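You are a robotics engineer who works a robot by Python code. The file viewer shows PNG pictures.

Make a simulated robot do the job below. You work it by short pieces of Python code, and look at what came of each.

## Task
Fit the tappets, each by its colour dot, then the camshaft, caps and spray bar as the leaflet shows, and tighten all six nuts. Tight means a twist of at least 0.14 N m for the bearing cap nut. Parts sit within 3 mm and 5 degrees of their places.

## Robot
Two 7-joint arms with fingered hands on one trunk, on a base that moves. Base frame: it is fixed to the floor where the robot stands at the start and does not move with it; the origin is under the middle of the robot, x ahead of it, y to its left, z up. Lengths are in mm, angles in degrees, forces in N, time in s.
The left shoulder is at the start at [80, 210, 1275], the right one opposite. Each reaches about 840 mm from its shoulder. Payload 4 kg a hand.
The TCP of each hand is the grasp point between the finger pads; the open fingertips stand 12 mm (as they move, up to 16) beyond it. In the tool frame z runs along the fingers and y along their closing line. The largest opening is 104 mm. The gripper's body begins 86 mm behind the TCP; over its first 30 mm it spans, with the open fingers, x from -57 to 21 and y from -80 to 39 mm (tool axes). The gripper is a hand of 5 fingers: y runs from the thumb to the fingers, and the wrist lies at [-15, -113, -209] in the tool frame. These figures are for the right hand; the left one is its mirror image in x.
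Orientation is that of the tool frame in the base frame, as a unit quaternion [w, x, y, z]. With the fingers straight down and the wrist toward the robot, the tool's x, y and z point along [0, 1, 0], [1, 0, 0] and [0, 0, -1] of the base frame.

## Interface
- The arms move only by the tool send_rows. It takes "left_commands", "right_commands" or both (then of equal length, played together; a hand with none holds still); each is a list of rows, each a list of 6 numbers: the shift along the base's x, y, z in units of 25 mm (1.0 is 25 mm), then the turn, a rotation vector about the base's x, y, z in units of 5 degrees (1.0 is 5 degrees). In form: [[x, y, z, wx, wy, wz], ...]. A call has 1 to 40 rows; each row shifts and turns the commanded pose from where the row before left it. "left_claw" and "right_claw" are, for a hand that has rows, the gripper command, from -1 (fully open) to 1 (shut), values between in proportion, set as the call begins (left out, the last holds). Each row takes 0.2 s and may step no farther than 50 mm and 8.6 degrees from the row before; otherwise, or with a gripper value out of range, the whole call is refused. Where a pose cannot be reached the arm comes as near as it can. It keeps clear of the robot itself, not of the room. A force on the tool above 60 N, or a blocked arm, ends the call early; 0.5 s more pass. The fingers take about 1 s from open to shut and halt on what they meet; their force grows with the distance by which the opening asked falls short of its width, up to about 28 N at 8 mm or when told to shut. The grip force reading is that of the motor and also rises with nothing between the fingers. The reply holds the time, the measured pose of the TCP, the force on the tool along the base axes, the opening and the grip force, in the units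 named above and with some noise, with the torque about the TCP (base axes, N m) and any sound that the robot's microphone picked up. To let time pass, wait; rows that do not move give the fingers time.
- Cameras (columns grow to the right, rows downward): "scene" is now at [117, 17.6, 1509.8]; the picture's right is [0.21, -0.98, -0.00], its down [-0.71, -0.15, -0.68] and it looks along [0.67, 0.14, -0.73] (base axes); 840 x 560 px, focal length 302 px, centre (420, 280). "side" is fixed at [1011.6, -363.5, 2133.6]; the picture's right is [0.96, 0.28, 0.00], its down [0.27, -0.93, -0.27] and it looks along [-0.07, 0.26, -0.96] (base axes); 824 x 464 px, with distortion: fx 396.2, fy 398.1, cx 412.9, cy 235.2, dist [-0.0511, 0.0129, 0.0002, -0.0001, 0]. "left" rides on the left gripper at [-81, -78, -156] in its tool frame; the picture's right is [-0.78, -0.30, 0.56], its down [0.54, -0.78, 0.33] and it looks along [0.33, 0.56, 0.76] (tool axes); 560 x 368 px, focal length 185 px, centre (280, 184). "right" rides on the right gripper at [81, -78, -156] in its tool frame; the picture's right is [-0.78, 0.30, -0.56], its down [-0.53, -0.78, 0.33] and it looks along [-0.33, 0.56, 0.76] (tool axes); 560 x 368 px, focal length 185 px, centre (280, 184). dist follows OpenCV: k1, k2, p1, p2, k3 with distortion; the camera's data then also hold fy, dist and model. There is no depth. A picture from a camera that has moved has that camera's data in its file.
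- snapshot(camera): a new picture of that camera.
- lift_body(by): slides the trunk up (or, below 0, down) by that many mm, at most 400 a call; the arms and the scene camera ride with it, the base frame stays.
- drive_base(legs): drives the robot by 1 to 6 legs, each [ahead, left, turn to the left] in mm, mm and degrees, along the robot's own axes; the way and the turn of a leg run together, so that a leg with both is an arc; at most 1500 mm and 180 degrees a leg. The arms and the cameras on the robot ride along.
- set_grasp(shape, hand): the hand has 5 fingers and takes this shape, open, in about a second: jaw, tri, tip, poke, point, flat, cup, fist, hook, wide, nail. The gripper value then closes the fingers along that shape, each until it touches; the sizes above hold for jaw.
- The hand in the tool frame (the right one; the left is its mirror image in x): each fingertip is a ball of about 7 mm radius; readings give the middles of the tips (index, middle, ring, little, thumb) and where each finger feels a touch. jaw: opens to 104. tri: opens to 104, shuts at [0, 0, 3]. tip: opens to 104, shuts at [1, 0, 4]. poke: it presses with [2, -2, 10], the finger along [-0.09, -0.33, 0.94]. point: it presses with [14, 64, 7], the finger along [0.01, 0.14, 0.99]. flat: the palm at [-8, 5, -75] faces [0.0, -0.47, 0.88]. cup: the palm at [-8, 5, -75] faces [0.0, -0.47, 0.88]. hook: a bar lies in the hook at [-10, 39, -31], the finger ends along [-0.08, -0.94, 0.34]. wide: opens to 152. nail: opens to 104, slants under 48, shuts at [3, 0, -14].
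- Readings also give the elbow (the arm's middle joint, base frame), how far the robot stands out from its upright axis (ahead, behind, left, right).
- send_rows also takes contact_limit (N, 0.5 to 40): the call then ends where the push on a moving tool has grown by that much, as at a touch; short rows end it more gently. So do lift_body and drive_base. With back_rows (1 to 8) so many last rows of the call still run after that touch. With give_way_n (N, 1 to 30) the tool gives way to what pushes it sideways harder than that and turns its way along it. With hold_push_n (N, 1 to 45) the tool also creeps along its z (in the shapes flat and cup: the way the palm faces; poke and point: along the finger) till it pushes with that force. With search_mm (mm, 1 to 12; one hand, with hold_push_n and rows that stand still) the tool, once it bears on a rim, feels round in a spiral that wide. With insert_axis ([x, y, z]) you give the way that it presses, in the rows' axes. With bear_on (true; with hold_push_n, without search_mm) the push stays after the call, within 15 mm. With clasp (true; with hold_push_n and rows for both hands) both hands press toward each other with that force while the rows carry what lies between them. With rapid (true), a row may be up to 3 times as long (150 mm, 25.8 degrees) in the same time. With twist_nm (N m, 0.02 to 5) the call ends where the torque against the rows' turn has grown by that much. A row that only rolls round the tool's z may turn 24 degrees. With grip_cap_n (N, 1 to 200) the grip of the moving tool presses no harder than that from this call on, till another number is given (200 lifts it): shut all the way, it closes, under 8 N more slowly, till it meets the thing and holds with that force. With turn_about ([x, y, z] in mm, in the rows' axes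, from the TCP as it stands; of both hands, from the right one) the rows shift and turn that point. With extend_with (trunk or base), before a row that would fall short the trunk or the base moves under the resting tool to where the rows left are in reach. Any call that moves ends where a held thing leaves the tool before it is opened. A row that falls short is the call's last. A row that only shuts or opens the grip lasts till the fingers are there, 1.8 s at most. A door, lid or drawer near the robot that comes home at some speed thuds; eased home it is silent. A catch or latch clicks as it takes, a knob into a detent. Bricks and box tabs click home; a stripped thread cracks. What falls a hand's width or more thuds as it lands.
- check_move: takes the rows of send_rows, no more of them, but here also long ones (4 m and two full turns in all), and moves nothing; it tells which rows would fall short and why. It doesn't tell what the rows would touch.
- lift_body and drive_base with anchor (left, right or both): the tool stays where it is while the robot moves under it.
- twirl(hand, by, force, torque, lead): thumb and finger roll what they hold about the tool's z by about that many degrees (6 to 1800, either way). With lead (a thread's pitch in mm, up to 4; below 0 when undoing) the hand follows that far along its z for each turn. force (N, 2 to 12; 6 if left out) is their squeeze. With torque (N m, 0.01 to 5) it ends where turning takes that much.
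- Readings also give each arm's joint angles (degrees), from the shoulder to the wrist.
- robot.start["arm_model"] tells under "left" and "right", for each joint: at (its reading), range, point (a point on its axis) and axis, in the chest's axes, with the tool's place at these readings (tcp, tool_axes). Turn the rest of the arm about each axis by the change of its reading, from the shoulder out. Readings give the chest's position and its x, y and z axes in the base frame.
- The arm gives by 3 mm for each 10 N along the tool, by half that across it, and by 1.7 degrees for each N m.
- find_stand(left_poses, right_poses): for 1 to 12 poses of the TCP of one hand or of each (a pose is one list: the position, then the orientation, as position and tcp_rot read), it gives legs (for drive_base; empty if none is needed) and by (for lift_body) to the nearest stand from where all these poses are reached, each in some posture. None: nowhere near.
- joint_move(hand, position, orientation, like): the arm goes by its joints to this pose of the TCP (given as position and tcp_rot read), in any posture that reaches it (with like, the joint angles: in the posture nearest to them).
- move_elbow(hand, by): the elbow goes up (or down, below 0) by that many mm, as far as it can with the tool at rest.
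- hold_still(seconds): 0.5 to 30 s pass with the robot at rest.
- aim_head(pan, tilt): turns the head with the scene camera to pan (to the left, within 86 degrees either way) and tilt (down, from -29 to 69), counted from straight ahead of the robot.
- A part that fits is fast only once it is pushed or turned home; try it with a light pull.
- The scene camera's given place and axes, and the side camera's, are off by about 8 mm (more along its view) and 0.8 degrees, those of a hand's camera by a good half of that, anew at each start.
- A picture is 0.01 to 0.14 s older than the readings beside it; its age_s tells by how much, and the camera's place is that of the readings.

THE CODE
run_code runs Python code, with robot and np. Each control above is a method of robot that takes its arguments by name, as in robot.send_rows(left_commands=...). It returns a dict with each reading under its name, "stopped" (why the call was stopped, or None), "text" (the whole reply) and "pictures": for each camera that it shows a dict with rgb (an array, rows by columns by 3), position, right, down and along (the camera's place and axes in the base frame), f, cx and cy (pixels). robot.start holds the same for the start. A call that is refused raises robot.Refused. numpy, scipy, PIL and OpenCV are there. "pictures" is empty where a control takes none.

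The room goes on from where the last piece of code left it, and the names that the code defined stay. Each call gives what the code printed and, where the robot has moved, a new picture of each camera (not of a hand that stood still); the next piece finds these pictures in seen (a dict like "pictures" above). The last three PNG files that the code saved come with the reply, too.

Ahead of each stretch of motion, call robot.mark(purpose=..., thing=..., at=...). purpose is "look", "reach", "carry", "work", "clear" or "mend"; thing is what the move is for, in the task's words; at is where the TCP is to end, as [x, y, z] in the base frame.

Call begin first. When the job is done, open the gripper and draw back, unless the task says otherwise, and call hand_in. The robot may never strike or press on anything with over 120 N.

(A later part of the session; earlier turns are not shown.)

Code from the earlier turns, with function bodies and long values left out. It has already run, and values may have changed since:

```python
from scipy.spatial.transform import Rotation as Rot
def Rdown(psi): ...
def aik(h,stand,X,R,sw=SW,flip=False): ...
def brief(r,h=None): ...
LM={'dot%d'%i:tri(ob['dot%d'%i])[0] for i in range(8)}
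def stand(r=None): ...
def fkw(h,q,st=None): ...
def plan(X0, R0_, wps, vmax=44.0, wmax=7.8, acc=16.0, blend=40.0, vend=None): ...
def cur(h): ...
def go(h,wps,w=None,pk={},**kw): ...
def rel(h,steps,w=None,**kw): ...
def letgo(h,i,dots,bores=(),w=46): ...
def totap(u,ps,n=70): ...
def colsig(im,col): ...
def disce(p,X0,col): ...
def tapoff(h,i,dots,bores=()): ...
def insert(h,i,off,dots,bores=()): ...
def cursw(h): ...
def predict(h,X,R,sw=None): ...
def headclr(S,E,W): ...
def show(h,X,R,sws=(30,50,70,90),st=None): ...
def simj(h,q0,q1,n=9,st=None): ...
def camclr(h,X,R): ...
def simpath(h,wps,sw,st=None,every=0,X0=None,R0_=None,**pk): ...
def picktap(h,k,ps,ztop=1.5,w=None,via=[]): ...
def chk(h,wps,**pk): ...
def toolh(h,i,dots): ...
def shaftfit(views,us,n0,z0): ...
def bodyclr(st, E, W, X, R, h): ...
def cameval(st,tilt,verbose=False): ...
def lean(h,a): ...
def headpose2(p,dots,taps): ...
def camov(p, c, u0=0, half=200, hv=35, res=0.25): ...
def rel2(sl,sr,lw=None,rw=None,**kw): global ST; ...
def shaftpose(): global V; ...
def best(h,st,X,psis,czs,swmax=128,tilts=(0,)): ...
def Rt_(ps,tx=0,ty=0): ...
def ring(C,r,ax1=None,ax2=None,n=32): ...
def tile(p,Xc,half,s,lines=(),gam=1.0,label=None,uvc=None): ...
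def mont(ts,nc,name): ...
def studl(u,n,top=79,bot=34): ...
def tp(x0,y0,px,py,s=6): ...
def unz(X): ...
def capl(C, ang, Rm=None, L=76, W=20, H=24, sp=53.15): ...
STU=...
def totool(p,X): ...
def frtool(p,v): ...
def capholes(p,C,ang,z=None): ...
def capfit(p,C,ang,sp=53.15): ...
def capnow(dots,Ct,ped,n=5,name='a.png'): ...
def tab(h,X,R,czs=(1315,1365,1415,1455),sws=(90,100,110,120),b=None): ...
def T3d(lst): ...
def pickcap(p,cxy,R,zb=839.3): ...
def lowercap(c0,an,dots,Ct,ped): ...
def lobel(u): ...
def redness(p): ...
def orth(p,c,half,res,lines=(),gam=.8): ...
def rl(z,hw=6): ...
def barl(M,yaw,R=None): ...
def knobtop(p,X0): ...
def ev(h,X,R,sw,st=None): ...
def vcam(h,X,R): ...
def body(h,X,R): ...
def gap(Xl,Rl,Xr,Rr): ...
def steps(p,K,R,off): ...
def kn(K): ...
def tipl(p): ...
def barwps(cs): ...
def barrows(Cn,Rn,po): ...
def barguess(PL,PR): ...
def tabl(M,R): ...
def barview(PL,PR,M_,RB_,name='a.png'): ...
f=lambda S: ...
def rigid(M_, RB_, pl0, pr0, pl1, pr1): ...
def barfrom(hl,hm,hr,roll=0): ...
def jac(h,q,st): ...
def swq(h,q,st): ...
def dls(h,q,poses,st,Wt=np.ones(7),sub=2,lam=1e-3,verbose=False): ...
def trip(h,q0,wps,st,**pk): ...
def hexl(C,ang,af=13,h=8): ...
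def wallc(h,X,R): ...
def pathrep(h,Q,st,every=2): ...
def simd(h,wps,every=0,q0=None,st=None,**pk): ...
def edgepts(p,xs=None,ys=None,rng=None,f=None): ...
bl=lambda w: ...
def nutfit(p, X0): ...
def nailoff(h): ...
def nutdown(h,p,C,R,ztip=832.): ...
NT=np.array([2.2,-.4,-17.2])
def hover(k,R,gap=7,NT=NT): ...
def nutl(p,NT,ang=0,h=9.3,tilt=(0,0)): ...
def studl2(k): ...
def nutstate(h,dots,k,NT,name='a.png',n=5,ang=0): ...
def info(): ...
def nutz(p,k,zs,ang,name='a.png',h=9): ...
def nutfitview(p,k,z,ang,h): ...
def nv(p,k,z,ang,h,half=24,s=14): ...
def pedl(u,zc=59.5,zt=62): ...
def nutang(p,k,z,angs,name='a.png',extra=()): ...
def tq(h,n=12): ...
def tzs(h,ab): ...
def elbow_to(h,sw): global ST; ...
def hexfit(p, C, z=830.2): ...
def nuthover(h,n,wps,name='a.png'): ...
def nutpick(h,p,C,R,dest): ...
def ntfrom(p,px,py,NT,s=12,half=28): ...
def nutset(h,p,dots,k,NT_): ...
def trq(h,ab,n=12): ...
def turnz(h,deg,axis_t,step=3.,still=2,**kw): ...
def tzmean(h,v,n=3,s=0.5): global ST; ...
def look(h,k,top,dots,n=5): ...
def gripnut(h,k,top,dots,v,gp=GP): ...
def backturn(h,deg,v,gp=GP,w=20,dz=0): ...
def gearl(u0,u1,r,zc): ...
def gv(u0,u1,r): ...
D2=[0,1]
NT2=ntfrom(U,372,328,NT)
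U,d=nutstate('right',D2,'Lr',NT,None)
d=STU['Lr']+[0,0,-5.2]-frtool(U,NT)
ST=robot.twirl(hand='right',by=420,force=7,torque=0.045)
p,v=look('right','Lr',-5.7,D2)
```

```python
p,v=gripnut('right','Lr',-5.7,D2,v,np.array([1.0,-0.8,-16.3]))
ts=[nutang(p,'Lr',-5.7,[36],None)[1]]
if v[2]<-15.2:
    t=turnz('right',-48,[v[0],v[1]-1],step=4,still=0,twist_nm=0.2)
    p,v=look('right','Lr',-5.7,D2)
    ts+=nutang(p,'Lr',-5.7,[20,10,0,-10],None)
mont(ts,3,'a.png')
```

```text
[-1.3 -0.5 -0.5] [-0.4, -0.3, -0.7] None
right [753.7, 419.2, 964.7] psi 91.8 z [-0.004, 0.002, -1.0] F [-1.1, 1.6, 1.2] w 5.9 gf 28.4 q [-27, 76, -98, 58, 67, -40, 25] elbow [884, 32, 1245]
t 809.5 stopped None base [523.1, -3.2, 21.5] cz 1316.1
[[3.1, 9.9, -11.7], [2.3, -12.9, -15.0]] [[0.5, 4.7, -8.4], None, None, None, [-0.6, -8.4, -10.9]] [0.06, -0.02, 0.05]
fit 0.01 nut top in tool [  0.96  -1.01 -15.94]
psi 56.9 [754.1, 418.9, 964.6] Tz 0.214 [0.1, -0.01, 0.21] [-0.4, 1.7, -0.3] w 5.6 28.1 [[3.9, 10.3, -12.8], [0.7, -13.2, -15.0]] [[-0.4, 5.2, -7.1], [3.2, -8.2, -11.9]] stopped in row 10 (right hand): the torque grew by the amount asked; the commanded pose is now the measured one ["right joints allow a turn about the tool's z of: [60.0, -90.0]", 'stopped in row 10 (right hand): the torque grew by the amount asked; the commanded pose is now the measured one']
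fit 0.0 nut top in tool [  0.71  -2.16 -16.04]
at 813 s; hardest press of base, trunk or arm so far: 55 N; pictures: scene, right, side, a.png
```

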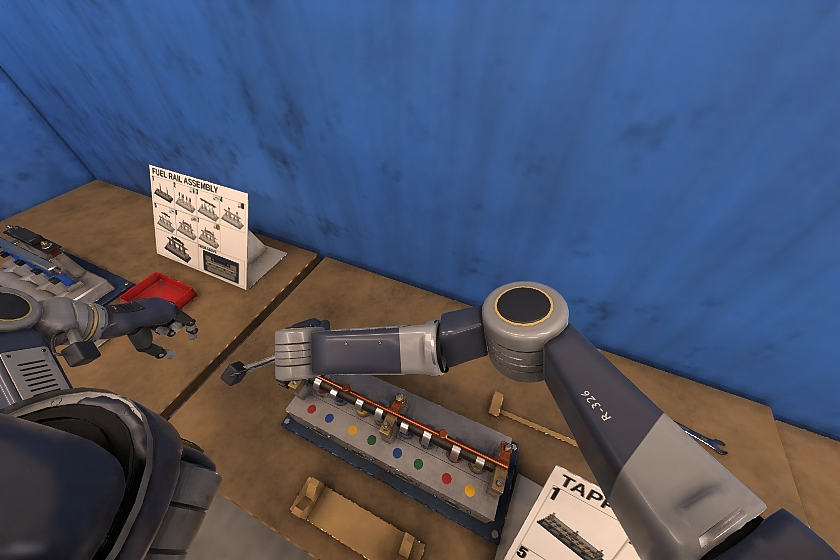

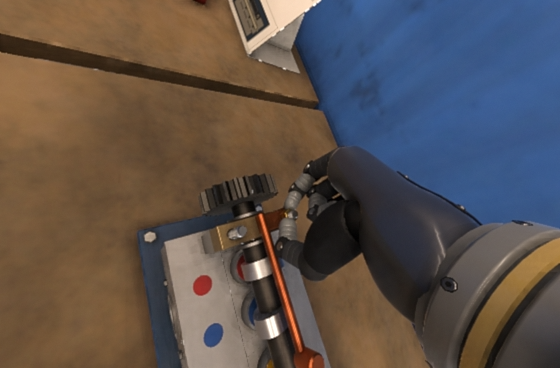

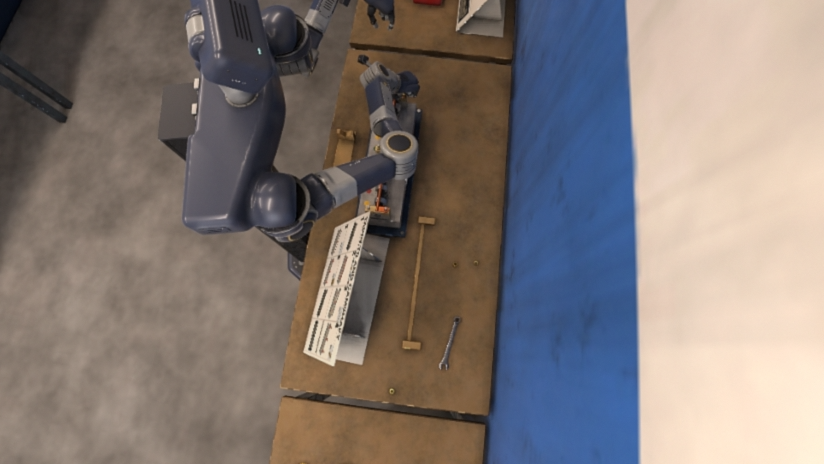

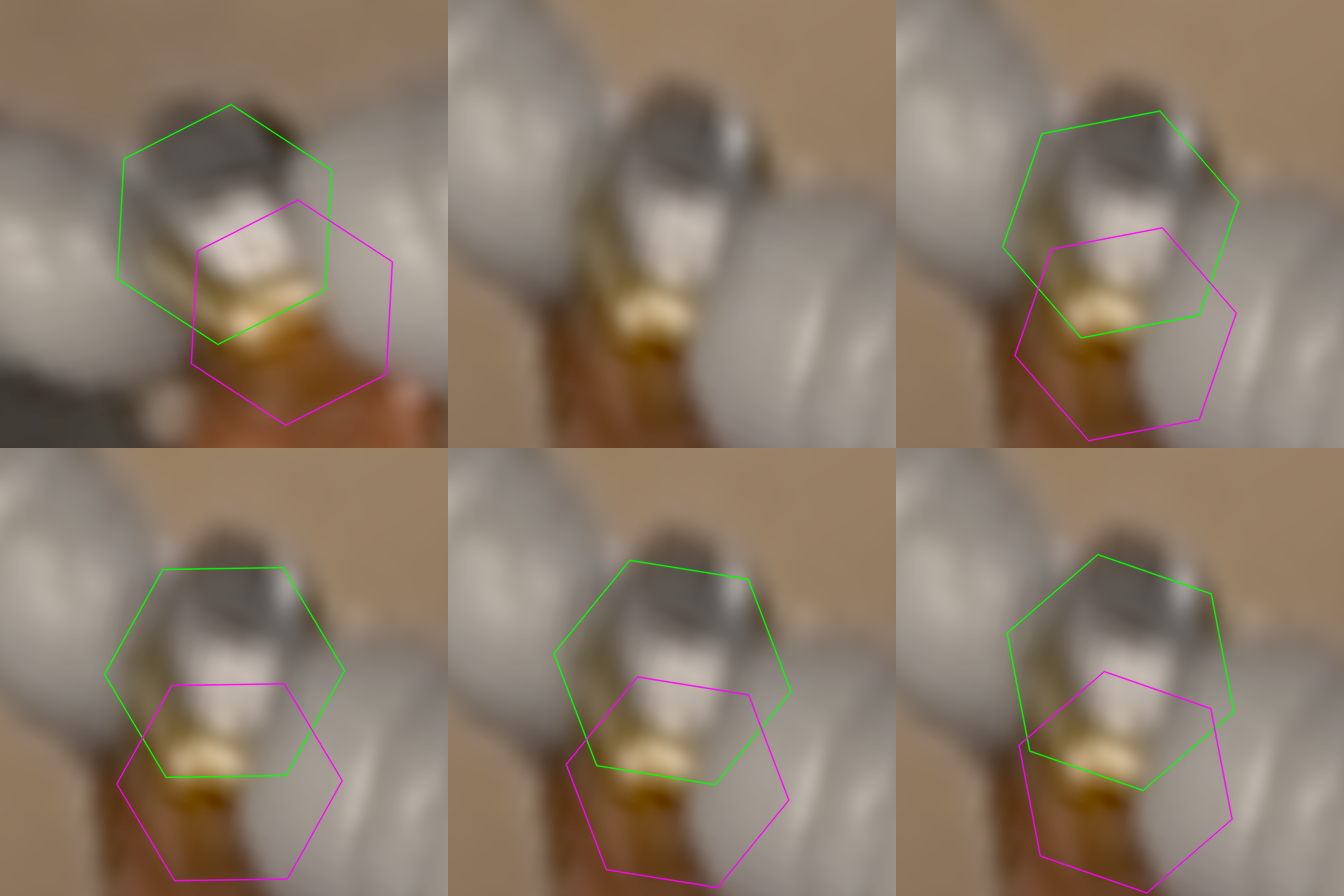

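```python
X,R=cur('right')
robot.mark(purpose='clear',thing='bearing cap nut',at=[float(x) for x in X+[0,0,32]])
rel('right',[[0,0,0],[0,0,2],[0,0,10],[0,0,14],[0,0,6]],w=23); brief(ST,'right'); print(cursw('right'))
p,v=look('right','Lr',-5.7,D2); ts=nutang(p,'Lr',-5.7,[12,7,2,-3,-8])
for ps in (-21,-81,-110,-141):
    Xg=np.r_[LM['N6'][:2],816.]; print(ps,[ev('right',Xg,Rdown(ps),sw) for sw in (95,105,120)])
```

```text
right [753.1, 417.3, 995.7] psi 56.5 z [-0.004, 0.007, -1.0] F [-0.7, 0.0, 0.5] w 23.6 gf 0.1 q [-34, 79, -97, 61, 47, -63, 74] elbow [857, 59, 1262]
t 815.4 stopped None base [523.1, -3.2, 21.5] cz 1316.9
90.11088734895527
fit 0.0 nut top in tool [-0.05 -1.1  16.  ]
-21 [(-44, 18, -11, 320, 387, [118, 62, -117, 68, 59, -20, 15]), (-42, 18, -7, 320, 387, [114, 67, -124, 68, 59, -16, 24]), (-40, 18, -2, 320, 387, [109, 73, -134, 68, 47, -9, 49])]
-81 [(-44, 90, 6, 320, 447, [101, 62, -118, 71, 26, -61, 108]), (-29, 90, 9, 320, 447, [98, 67, -125, 71, 31, -59, 114]), (-6, 90, 12, 320, 447, [92, 74, -135, 71, 38, -54, 123])]
-110 [(-14, 143, 18, 318, 506, [89, 62, -113, 59, 40, -76, 126]), (3, 143, 21, 319, 506, [86, 66, -121, 59, 47, -73, 130]), (29, 143, 15, 320, 506, [82, 72, -132, 59, 59, -67, 135])]
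-141 [(12, 179, 30, 313, 566, [76, 62, -106, 38, 56, -85, 139]), (28, 179, 31, 316, 566, [75, 65, -115, 38, 65, -82, 141]), (50, 179, 19, 318, 566, [72, 69, -128, 38, 79, -78, 143])]
at 815 s; hardest press of base, trunk or arm so far: 55 N; pictures: scene, right, side, a.png
```

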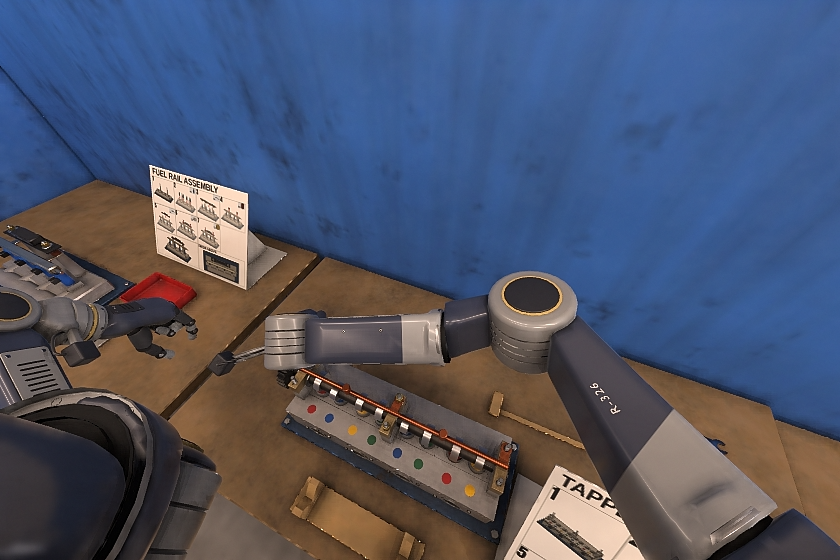

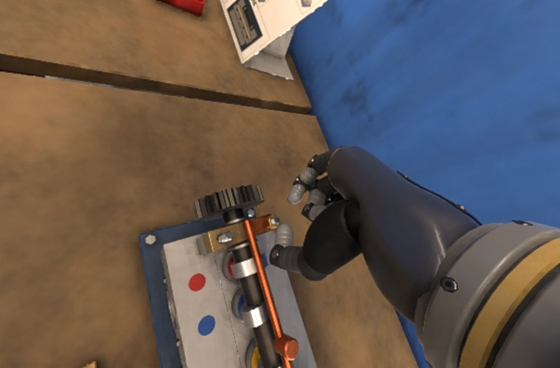

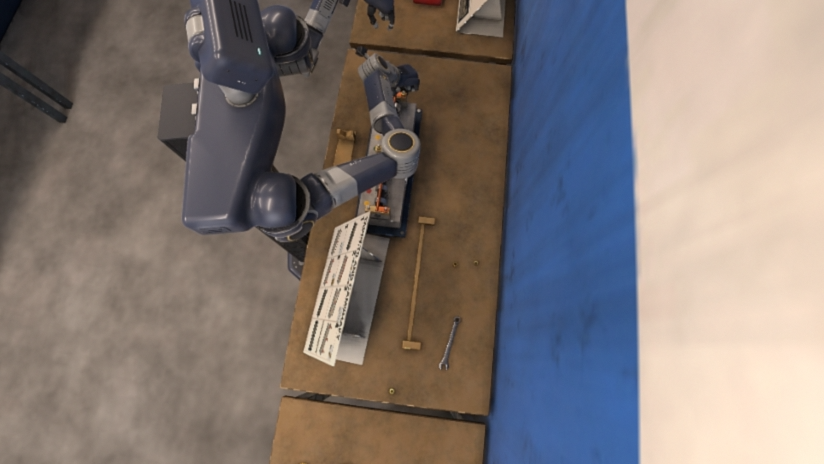

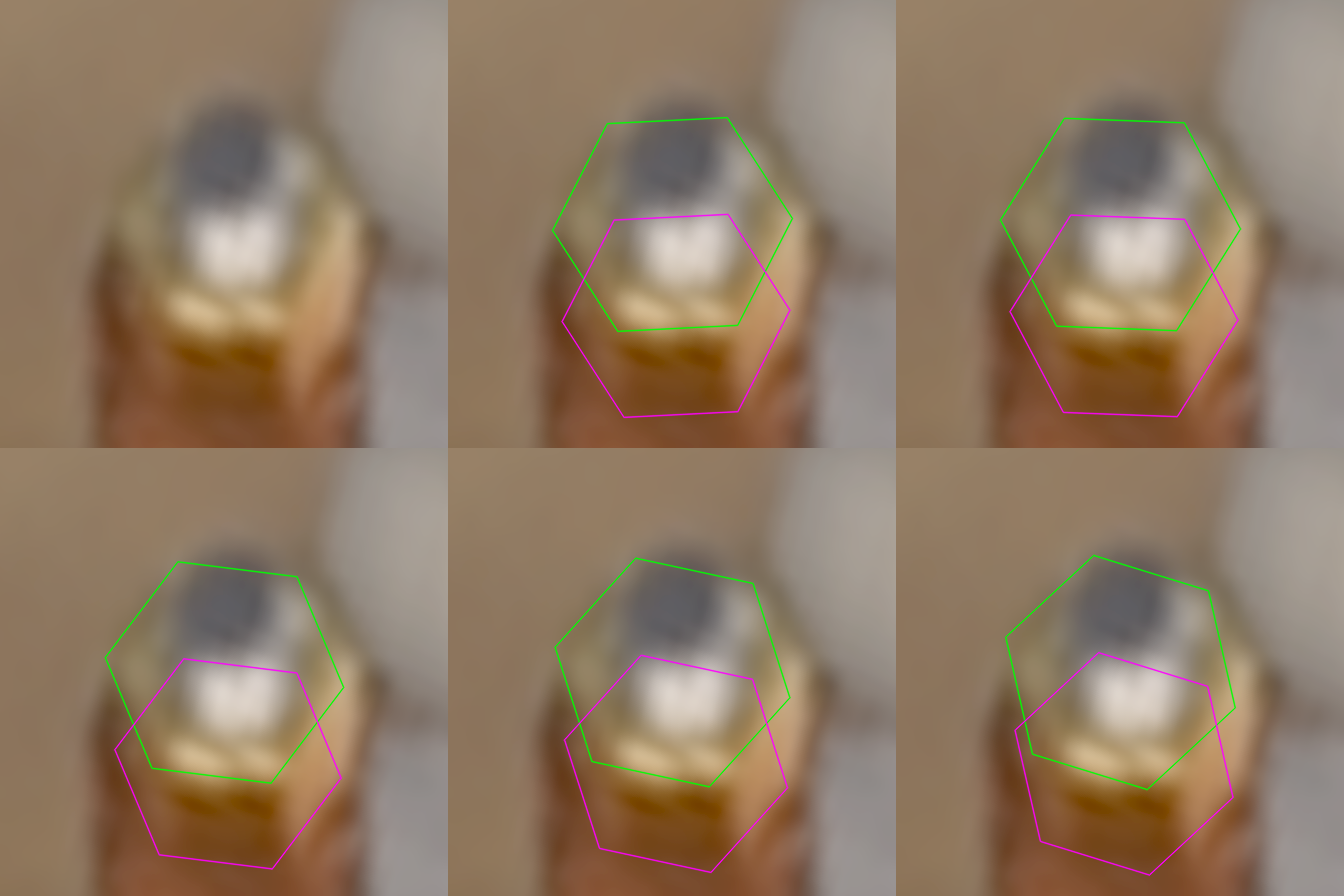

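```python
X,R=cur('right'); st=stand()
def qat(h,X,R,sw,st=None): return aik(h,st or stand(),np.array(X,float),R,[sw])[0][0]
R6=Rdown(-141); Xh=LM['N6']+[0,0,26]-R6@np.array([2.3,-.6,0])
def path6(): return [([860,300,1012],Rdown(35),80),([1000,-30,1010],Rdown(-38),110),([1040,-250,960],Rdown(-100),100),(Xh+[8,20,40],Rdown(-138),30),(Xh,R6)]
for sw in (105,115):
    q0=qat('right',X,R,sw)
    Q=dls('right',q0,plan(X,R,path6()[:2]),st); X2,R2,_=fkw('right',Q[-1],st)
    print(sw,swq('right',Q[-1],st))
```

```text
105 109.85633098921582
115 125.61083649522139
at 815 s; hardest press of base, trunk or arm so far: 55 N; pictures: none, as the robot has not moved
```

```python
def plan(X0,R0_,wps,vmax=44.,wmax=7.8,acc=16.,blend=40.,vend=None):
    Pn=[np.array(X0,float)]+[np.array(w[0],float) for w in wps]; Rs=[R0_]+[w[1] for w in wps]
    rv=[np.zeros(3)]
    for i in range(1,len(Rs)):
        g=rv[-1]+np.degrees(Rot.from_matrix(Rs[i]@Rs[i-1].T).as_rotvec()); a=np.degrees(Rot.from_matrix(Rs[i]@R0_.T).as_rotvec()); na=np.linalg.norm(a)
        c=[a]+([a*(na-360)/na] if na>1 else []); rv.append(min(c,key=lambda x:np.linalg.norm(x-g)))
    k=vmax/wmax; Q=[np.r_[p,k*v] for p,v in zip(Pn,rv)]
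    pts=[Q[0]]
    for i in range(1,len(Q)-1):
        b=wps[i-1][2] if len(wps[i-1])>2 else blend
        la,lb=np.linalg.norm(Q[i]-Q[i-1]),np.linalg.norm(Q[i+1]-Q[i])
        a=Q[i]+(Q[i-1]-Q[i])*min(b/la,.5 if i>1 else .9); c=Q[i]+(Q[i+1]-Q[i])*min(b/lb,.5 if i<len(Q)-2 else .9)
        pts+=[(1-t)**2*a+2*t*(1-t)*Q[i]+t*t*c for t in np.linspace(0,1,12)]
    pts=np.array(pts+[Q[-1]]); dd=np.diff(pts,axis=0); ds=np.maximum(np.linalg.norm(dd[:,:3],axis=1),np.linalg.norm(dd[:,3:],axis=1))
    s=np.r_[0,np.cumsum(ds+1e-9)]; Lt=s[-1]
    for n in range(1,200):
        i=np.arange(n); v=np.minimum(vmax,np.minimum(acc*(i+.7),acc*.8*(n-i-.4)))
        if v.sum()>=Lt: break
    ss=np.cumsum(v)*Lt/v.sum(); out=np.stack([np.interp(ss,s,pts[:,j]) for j in range(6)],1)
    return [(o[:3],Rot.from_rotvec(np.radians(o[3:]/k)).as_matrix()@R0_) for o in out]
for sw in (102,110):
    q0=qat('right',X,R,sw); print(sw)
    m,Q=simd('right',path6()+[(Xh-[0,0,44],R6)],3,q0=q0)
```

```text
102
0 [761 409 997] tilt 0 sw 102 [ -33   85 -107   64   55  -60   80] [156 332  39  60 182 159 330  17]
3 [ 836  324 1008] tilt 0 sw 104 [ -17   89 -109   82   52  -69   95] [165 266  35  69 174 174 267 126]
6 [ 895  217 1011] tilt 0 sw 104 [  -3   90 -110   96   52  -82  114] [166 193  33  82 178 173 228 113]
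9 [ 940  111 1011] tilt 0 sw 104 [  11   90 -112  106   54  -91  129] [140 130  24  91 196 178 207 163]
12 [ 984    7 1010] tilt 0 sw 104 [  27   91 -113  109   58  -96  139] [125 105  19  96 184 231 192 166]
15 [1010  -85  997] tilt 0 sw 105 [  40   90 -114  107   61  -98  147] [127 118  17  98 186 245 161 211]
18 [1025 -168  979] tilt 0 sw 105 [  51   87 -116  100   65  -98  153] [153 142  17  98 208 290 117 269]
21 [1034 -260  957] tilt 0 sw 106 [  61   85 -117   90   68  -97  156] [148 160  16  97 260 363  93 340]
24 [1014 -384  924] tilt 0 sw 109 [  74   82 -120   77   70  -92  153] [113 149  19  92 320 456 121 435]
27 [ 990 -497  872] tilt 0 sw 112 [  79   75 -121   52   72  -86  145] [ 68 151  26  86 320 559 166 534]
30 [ 986 -506  812] tilt 0 sw 112 [  74   67 -121   38   72  -80  142] [ 36 180  26  80 317 564 171 552]
rows 31 min arm,hand,margin,|q6|,head,cam,wall,stud [ 36 105  16  60 174 159  93  17]
110
0 [761 409 997] tilt 0 sw 110 [ -34   89 -114   64   60  -56   83] [170 332  33  56 182 159 330  17]
3 [ 836  324 1008] tilt 0 sw 113 [ -19   94 -116   82   57  -65   98] [181 266  30  65 174 174 267 126]
6 [ 895  217 1011] tilt 0 sw 114 [  -6   97 -117   96   58  -76  118] [179 193  27  76 178 173 228 113]
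9 [ 940  111 1011] tilt 0 sw 115 [   7   98 -119  106   61  -84  134] [148 130  26  84 196 178 207 163]
12 [ 984    7 1010] tilt 0 sw 117 [  23  100 -120  109   65  -87  143] [126 105  24  87 184 231 192 166]
15 [1010  -85  997] tilt 0 sw 118 [  35   99 -123  107   69  -88  151] [127 118  21  88 186 245 161 211]
18 [1025 -168  979] tilt 0 sw 119 [  45   97 -125  100   74  -88  157] [154 142  15  88 208 290 117 269]
21 [1034 -260  957] tilt 0 sw 121 [  55   94 -127   90   79  -87  159] [174 160  13  87 260 363  93 340]
24 [1014 -384  924] tilt 0 sw 125 [  68   90 -132   77   82  -83  156] [143 149  15  83 320 456 121 435]
27 [ 990 -497  872] tilt 0 sw 127 [  74   80 -134   52   86  -79  147] [ 94 151  13  79 320 559 166 534]
30 [ 986 -506  812] tilt 0 sw 127 [  71   70 -134   38   86  -75  143] [ 58 180  13  75 318 564 171 552]
rows 31 min arm,hand,margin,|q6|,head,cam,wall,stud [ 58 105  13  56 174 159  93  17]
at 815 s; hardest press of base, trunk or arm so far: 55 N; pictures: none, as the robot has not moved
```

```python
robot.mark(purpose='reach',thing='bearing cap nut',at=[float(LM['N6'][0]),float(LM['N6'][1]),813.])
elbow_to('right',110)
m,Q=simd('right',path6()+[(Xh-[0,0,44],R6)],0)
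if m[0]>40 and m[2]>10:
    p,C=nuthover('right','N6',path6())
    m,Q=simd('right',[(Xh-[0,0,44],R6)],2)
```

```text
swivel 110
rows 32 min arm,hand,margin,|q6|,head,cam,wall,stud [ 59 105  13  56 174 159  94  14]
right [987.6, -507.7, 857.5] psi -141.2 z [0.001, -0.003, -1.0] F [-0.6, 0.3, -1.3] w 23.6 gf 0.0 q [77, 74, -124, 48, 75, -83, 145] elbow [822, -419, 1243]
t 822.9 stopped None base [523.1, -3.2, 21.5] cz 1317.5
sw 115 []
[ 989.  -507.1  830.2] [ 0.7 -0.1  0.2]
0 [ 988 -505  850] tilt 0 sw 115 [  76   73 -124   47   75  -83  145] [ 61 162  23  83 321 565 170 545]
2 [ 987 -506  817] tilt 0 sw 115 [  74   68 -124   40   75  -79  143] [ 44 177  23  79 320 564 171 551]
3 [ 986 -506  812] tilt 0 sw 115 [  73   67 -124   39   75  -79  143] [ 41 180  23  79 319 564 171 552]
rows 4 min arm,hand,margin,|q6|,head,cam,wall,stud [ 41 162  23  79 319 564 170 545]
at 823 s; hardest press of base, trunk or arm so far: 55 N; pictures: scene, right, side, a.png
```

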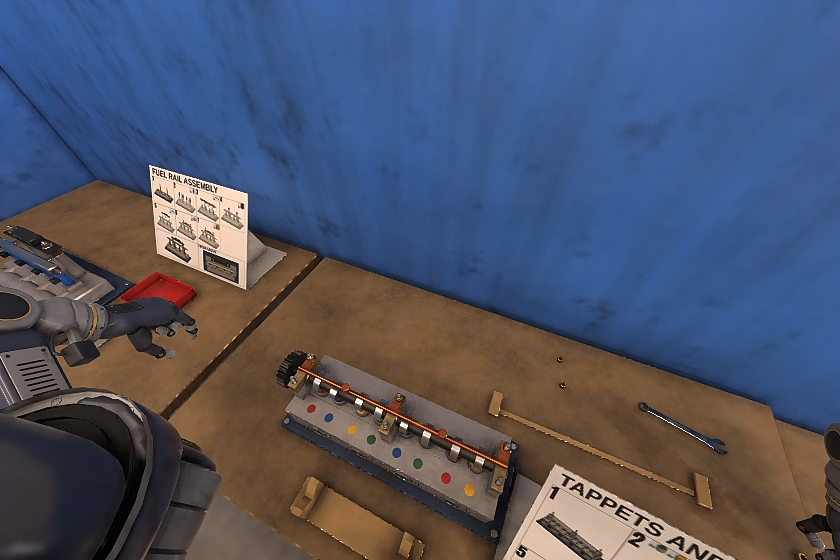

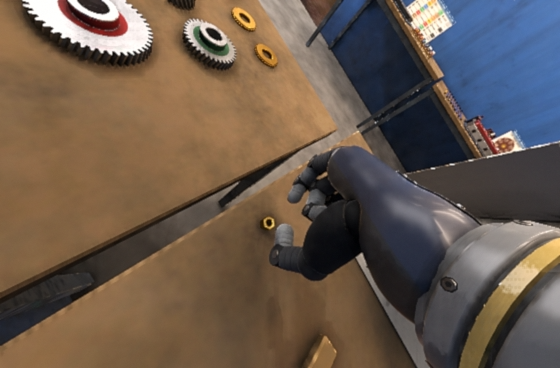

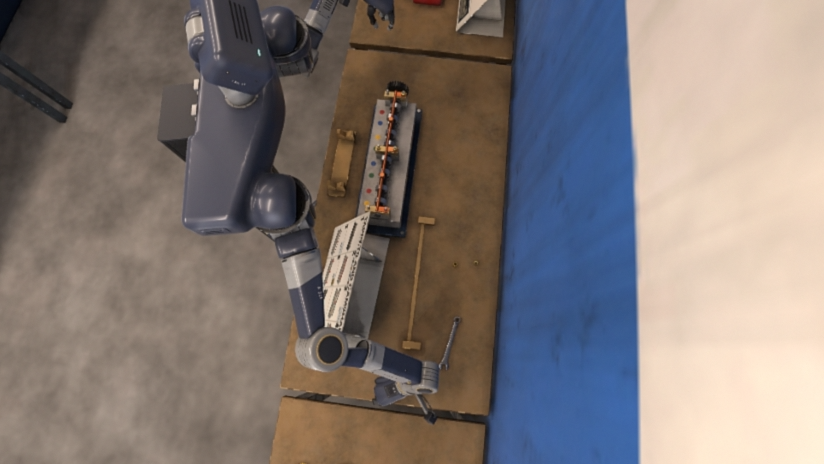

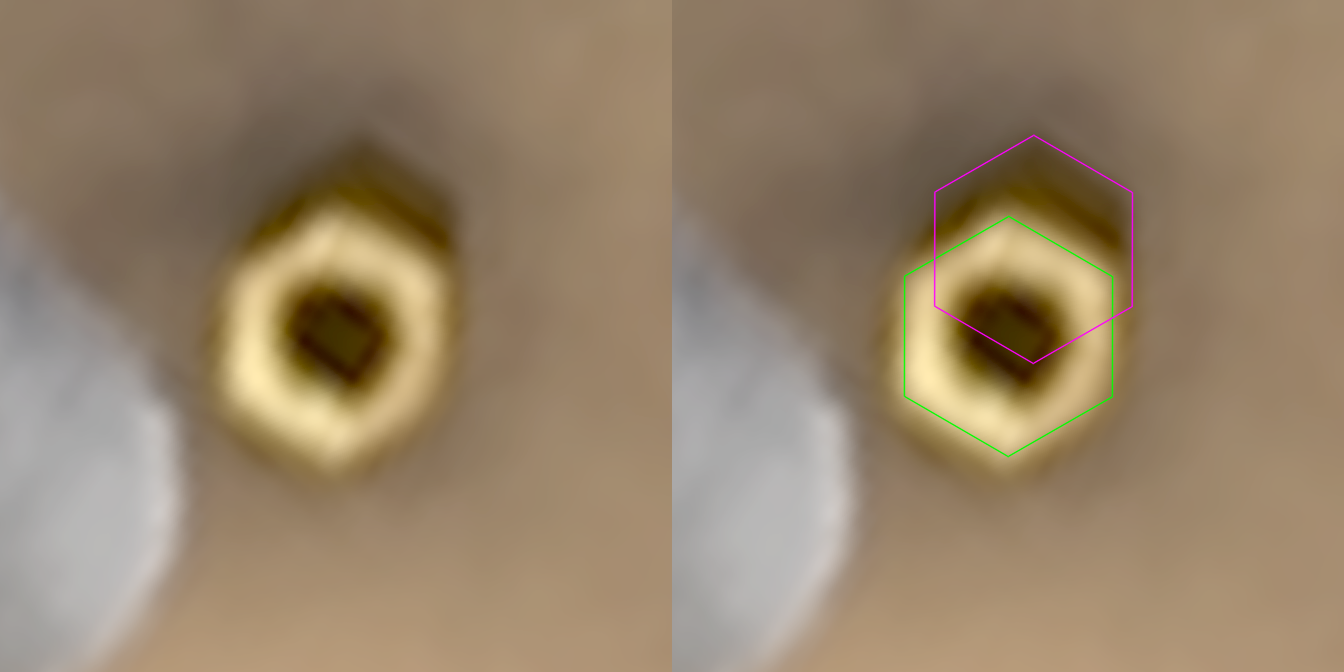

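```python
G2=nutpick('right',p,C,Rdown(-142),'Lf'); print(round(cursw('right')),info())
X,R=cur('right'); RP=Rdown(72); Hh=hover('Lf',RP,6)
wps=[(X+[8,20,55],Rdown(-138),30),([1040,-250,960],Rdown(-100),100),([1000,-30,1010],Rdown(-38),110),([850,290,1015],Rdown(35),80),(Hh+[25,-25,22],Rdown(64),30),(Hh,RP)]
m,Q=simd('right',wps,3)
```

```text
[ -0.7   2.6 -40.6] [ 0.15  0.06 -0.92]
right [987.7, -502.8, 817.5] psi -142.0 z [-0.005, 0.003, -1.0] F [0.0, -0.5, 0.0] w 23.6 gf 0.1 q [73, 68, -125, 40, 76, -80, 144] elbow [838, -402, 1216]
t 824.2 stopped None base [523.1, -3.2, 21.5] cz 1316.0
right [988.5, -503.2, 813.0] psi -142.2 z [-0.006, 0.001, -1.0] F [0.1, 0.0, 3.7] w 23.3 gf 0.0 q [72, 68, -125, 38, 76, -80, 143] elbow [835, -398, 1212]
t 825.6 stopped None base [523.1, -3.2, 21.5] cz 1316.1
[[2.4, 19.2, -13.5], [2.2, -19.7, -14.8]] [[6.7, 14.7, -7.0], None, None, None, [2.3, -19.7, -7.1]]
nut in tool [  2.6   2.  -17.4]
right [986.5, -505.8, 813.9] psi -142.2 z [-0.006, 0.001, -1.0] F [-0.4, -0.8, 1.7] w 10.3 gf 4.9 q [72, 68, -125, 38, 76, -80, 143] elbow [838, -401, 1214]
t 826.5 stopped None base [523.1, -3.2, 21.5] cz 1316.0
right [985.7, -503.2, 832.2] psi -142.0 z [-0.009, 0.004, -1.0] F [-0.8, 0.6, 0.3] w 8.7 gf 5.1 q [75, 70, -122, 44, 73, -83, 145] elbow [825, -411, 1224]
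t 828.2 stopped None base [523.1, -3.2, 21.5] cz 1316.5
[[4.2, 10.8, -13.9], [3.2, -13.6, -14.0]] [[3.0, 5.6, -13.5], None, None, None, [2.7, -7.6, -14.1]]
113 ["right joints allow a turn about the tool's z of: [40.0, -210.0]"]
0 [ 988 -498  843] tilt 0 sw 112 [  76   71 -122   47   73  -84  146] [ 54 166  25  84 321 560 168 539]
3 [1006 -419  907] tilt 0 sw 111 [  76   81 -121   72   71  -90  153] [101 149  19  90 321 486 134 464]
6 [1030 -297  945] tilt 0 sw 108 [  65   84 -118   86   70  -95  157] [140 158  15  95 281 390  97 368]
9 [1030 -195  973] tilt 0 sw 106 [  53   87 -116   97   67  -98  155] [159 151  17  98 222 312 105 290]
12 [1015 -113  991] tilt 0 sw 105 [  43   89 -115  105   63  -98  150] [133 125  17  98 190 257 145 229]
15 [ 995  -28 1007] tilt 0 sw 105 [  31   91 -114  109   60  -96  142] [123 106  19  96 184 232 191 180]
18 [ 954   69 1012] tilt 0 sw 104 [  16   91 -112  108   56  -94  134] [131 110  21  94 188 194 204 151]
21 [ 906  170 1013] tilt 0 sw 104 [   2   91 -111  102   53  -87  121] [153 159  28  87 186 169 227 130]
24 [ 857  270 1014] tilt 0 sw 104 [ -11   90 -110   91   52  -76  104] [170 227  34  76 178 188 256  97]
27 [ 772  350 1008] tilt 0 sw 104 [ -24   88 -109   80   52  -64   87] [164 282  36  64 176 180 329  74]
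30 [707 404 986] tilt 0 sw 103 [ -34   85 -108   67   55  -53   71] [153 322  39  53 170 174 388   8]
31 [703 408 982] tilt 0 sw 102 [ -35   84 -108   65   56  -52   69] [152 325  39  52 168 172 392   3]
rows 32 min arm,hand,margin,|q6|,head,cam,wall,stud [ 54 103  15  52 168 169  93   3]
at 828 s; hardest press of base, trunk or arm so far: 55 N; pictures: scene, right, side, a.png
```

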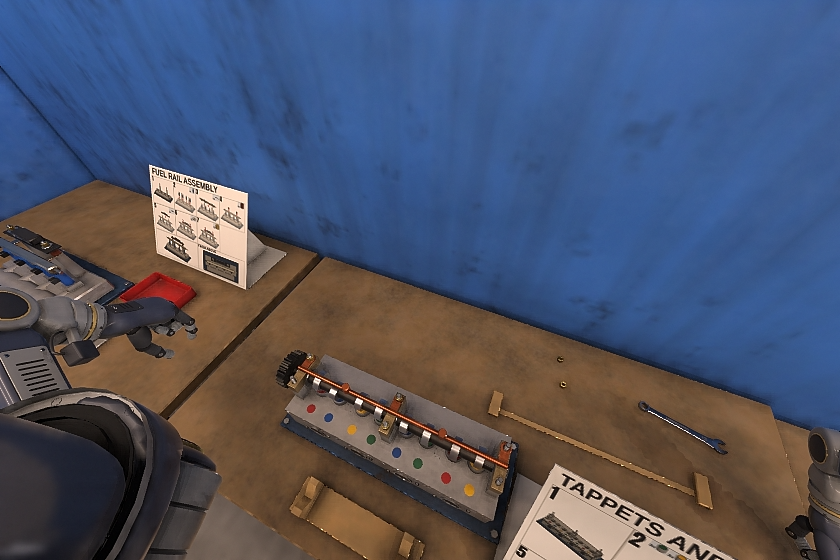

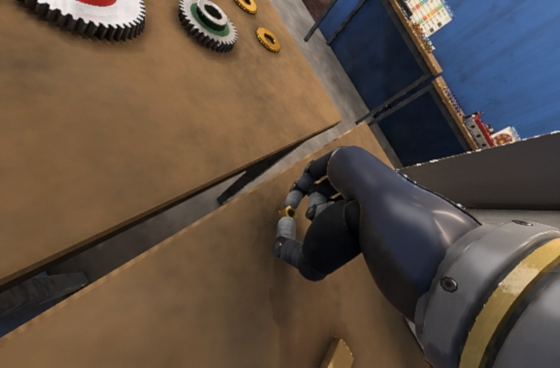

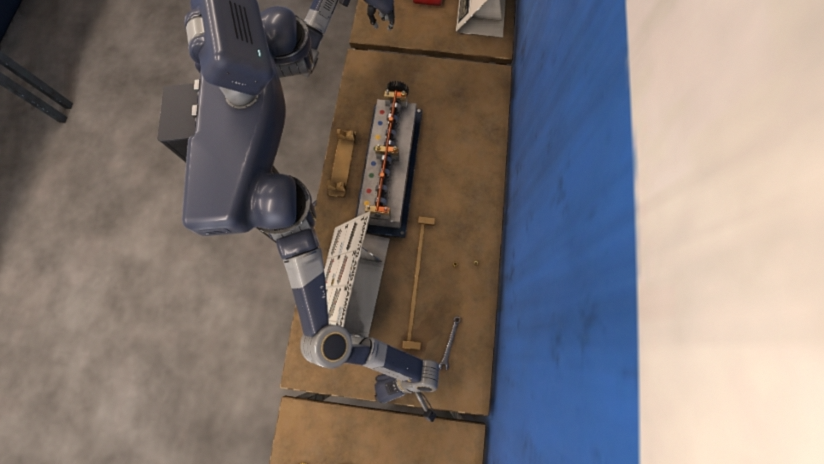

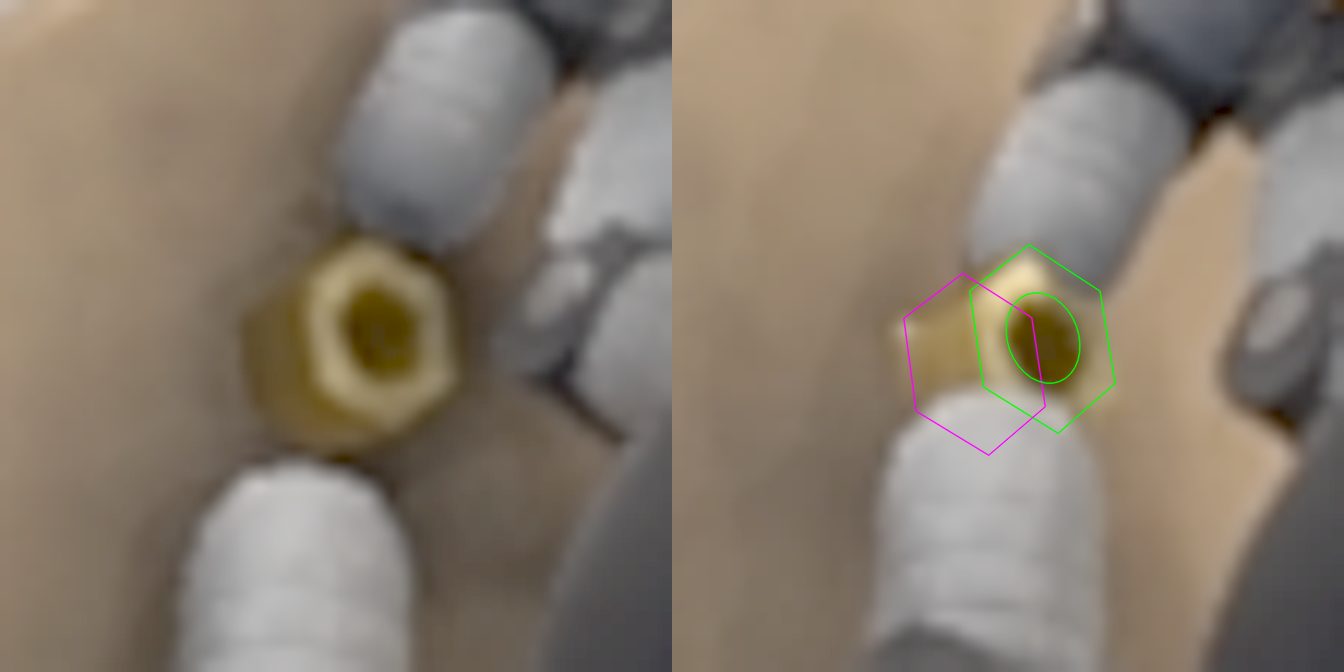

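```python
robot.mark(purpose='carry',thing='bearing cap nut',at=[float(x) for x in Hh])
go('right',wps); print(round(cursw('right')),[ST['right_fingertips'][i] for i in (0,4)],ST.get('right_touch'),info())
U,d=nutstate('right',D2,'Lf',NT)
mont([tile(U,STU['Lf']-[0,0,10],40,7,L,.6) for L in ([],studl2('Lf')+studl2('Lr')+[ring(STU['Lf']-[0,0,19.5],4)])],2,'b.png')
```

```text
right [703.5, 405.5, 981.9] psi 72.1 z [-0.009, -0.003, -1.0] F [0.9, 0.4, 0.3] w 7.8 gf 5.1 q [-34, 84, -108, 67, 56, -52, 69] elbow [858, 64, 1285]
t 835.8 stopped None base [523.1, -3.2, 21.5] cz 1309.5
102 [[3.9, 10.0, -14.0], [2.4, -14.2, -14.4]] [[2.7, 4.8, -12.1], None, None, None, [3.2, -8.5, -14.4]] ["right joints allow a turn about the tool's z of: [80.0, -90.0]"]
0.01 nut top over the stud top (u,n,z) [-1.92  0.   14.46] tilt [-0.5 -0.2]
at 836 s; hardest press of base, trunk or arm so far: 55 N; pictures: scene, right, side, a.png, b.png
```

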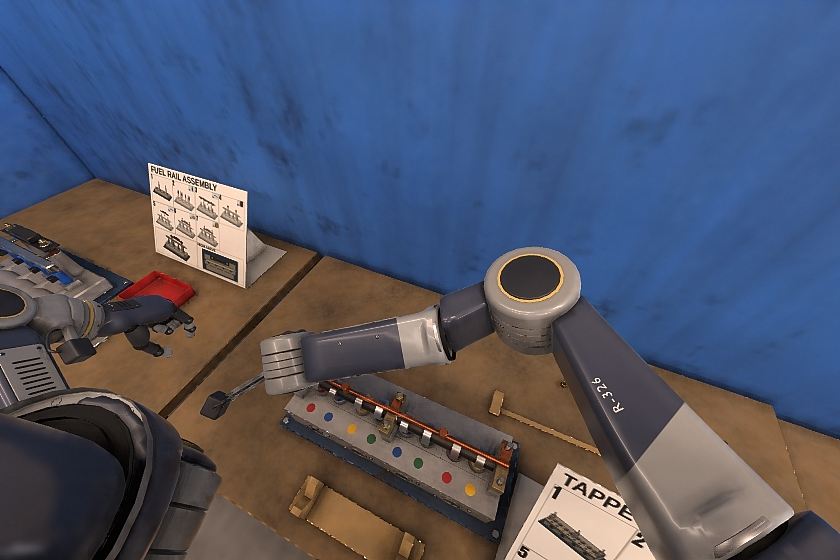

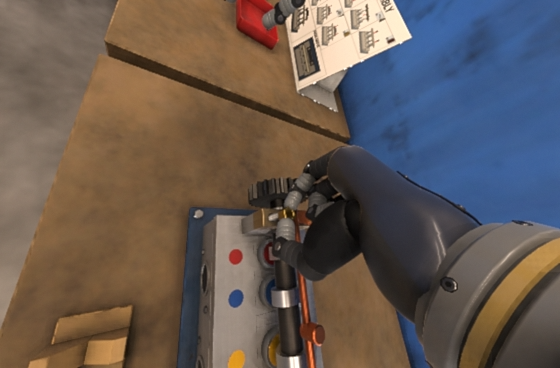

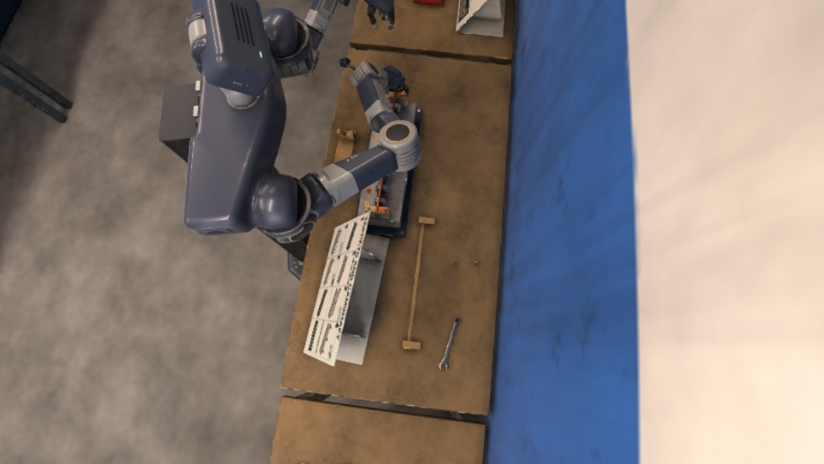

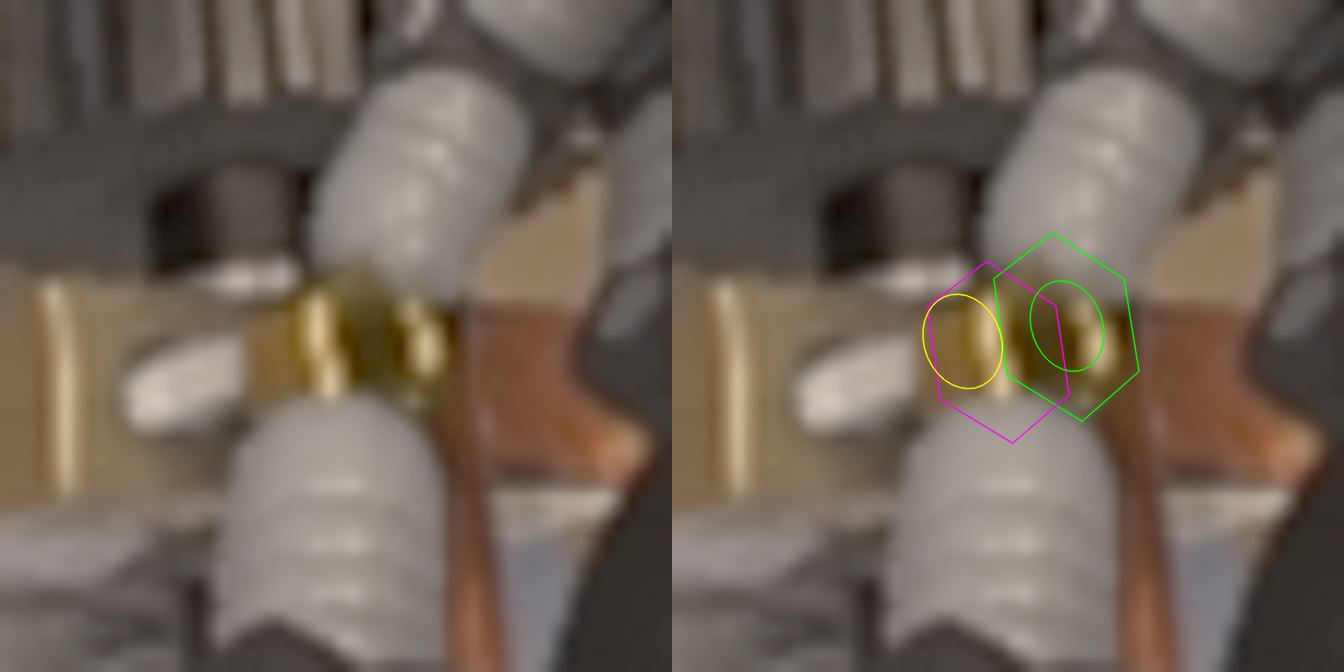

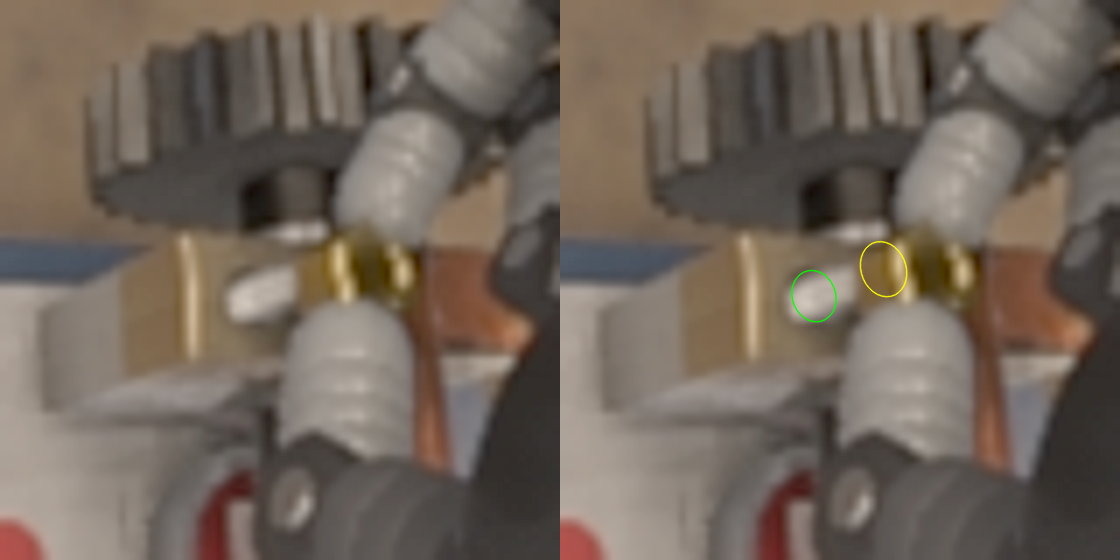

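```python
NT2=ntfrom(U,379,337,NT); print(NT2)
U,ok=nutset('right',U,D2,'Lf',NT2); print(ok)
```

```text
[  3.25704973  -2.05777624 -17.2       ]
0.01 nut top over the stud top (u,n,z) [ 0.79  1.67 10.96] tilt [-0.4 -0.2]
False
at 837 s; hardest press of base, trunk or arm so far: 55 N; pictures: scene, right, side
```

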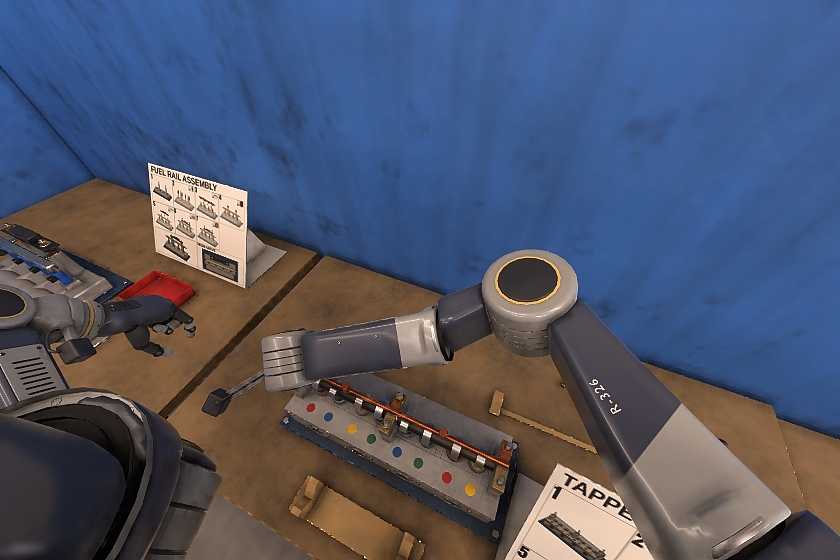

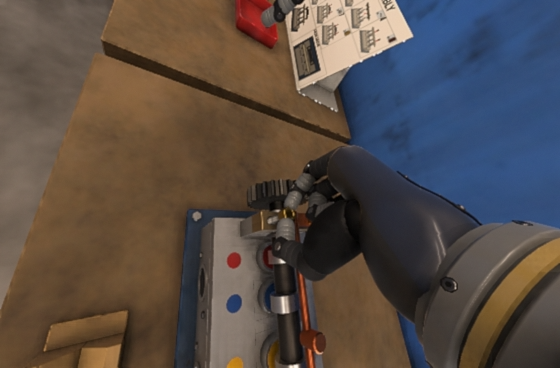

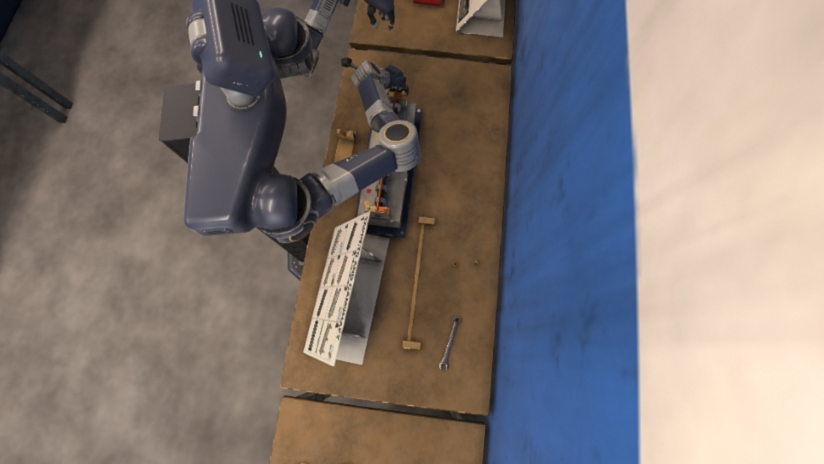

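```python
d=STU['Lf']-frtool(U,NT2)
rel('right',[[d[0]*.8,d[1]*.8,0],[0,0,0]])
U,d=nutstate('right',D2,'Lf',NT2,None)
if np.hypot(*d[:2])<1.3:
    rel('right',[[d[0]*.7,d[1]*.7,-.5]]+[[0,0,0]]*6,hold_push_n=2); brief(ST,'right'); print(ST.get('right_touch'))
    U,d=nutstate('right',D2,'Lf',NT2)
```

```text
0.01 nut top over the stud top (u,n,z) [ 0.74 -0.11 10.33] tilt [-0.5 -0.2]
right [704.2, 409.2, 972.6] psi 72.2 z [-0.01, -0.0, -1.0] F [-0.7, -0.8, -0.7] w 8.1 gf 5.2 q [-35, 83, -108, 65, 55, -51, 69] elbow [856, 69, 1277]
t 838.8 stopped None base [523.1, -3.2, 21.5] cz 1309.5
[[3.7, 4.7, -12.9], None, None, None, [2.9, -8.0, -13.7]]
0.01 nut top over the stud top (u,n,z) [0.09 0.18 4.92] tilt [-0.5 -0.1]
at 839 s; hardest press of base, trunk or arm so far: 55 N; pictures: scene, right, side, a.png
```

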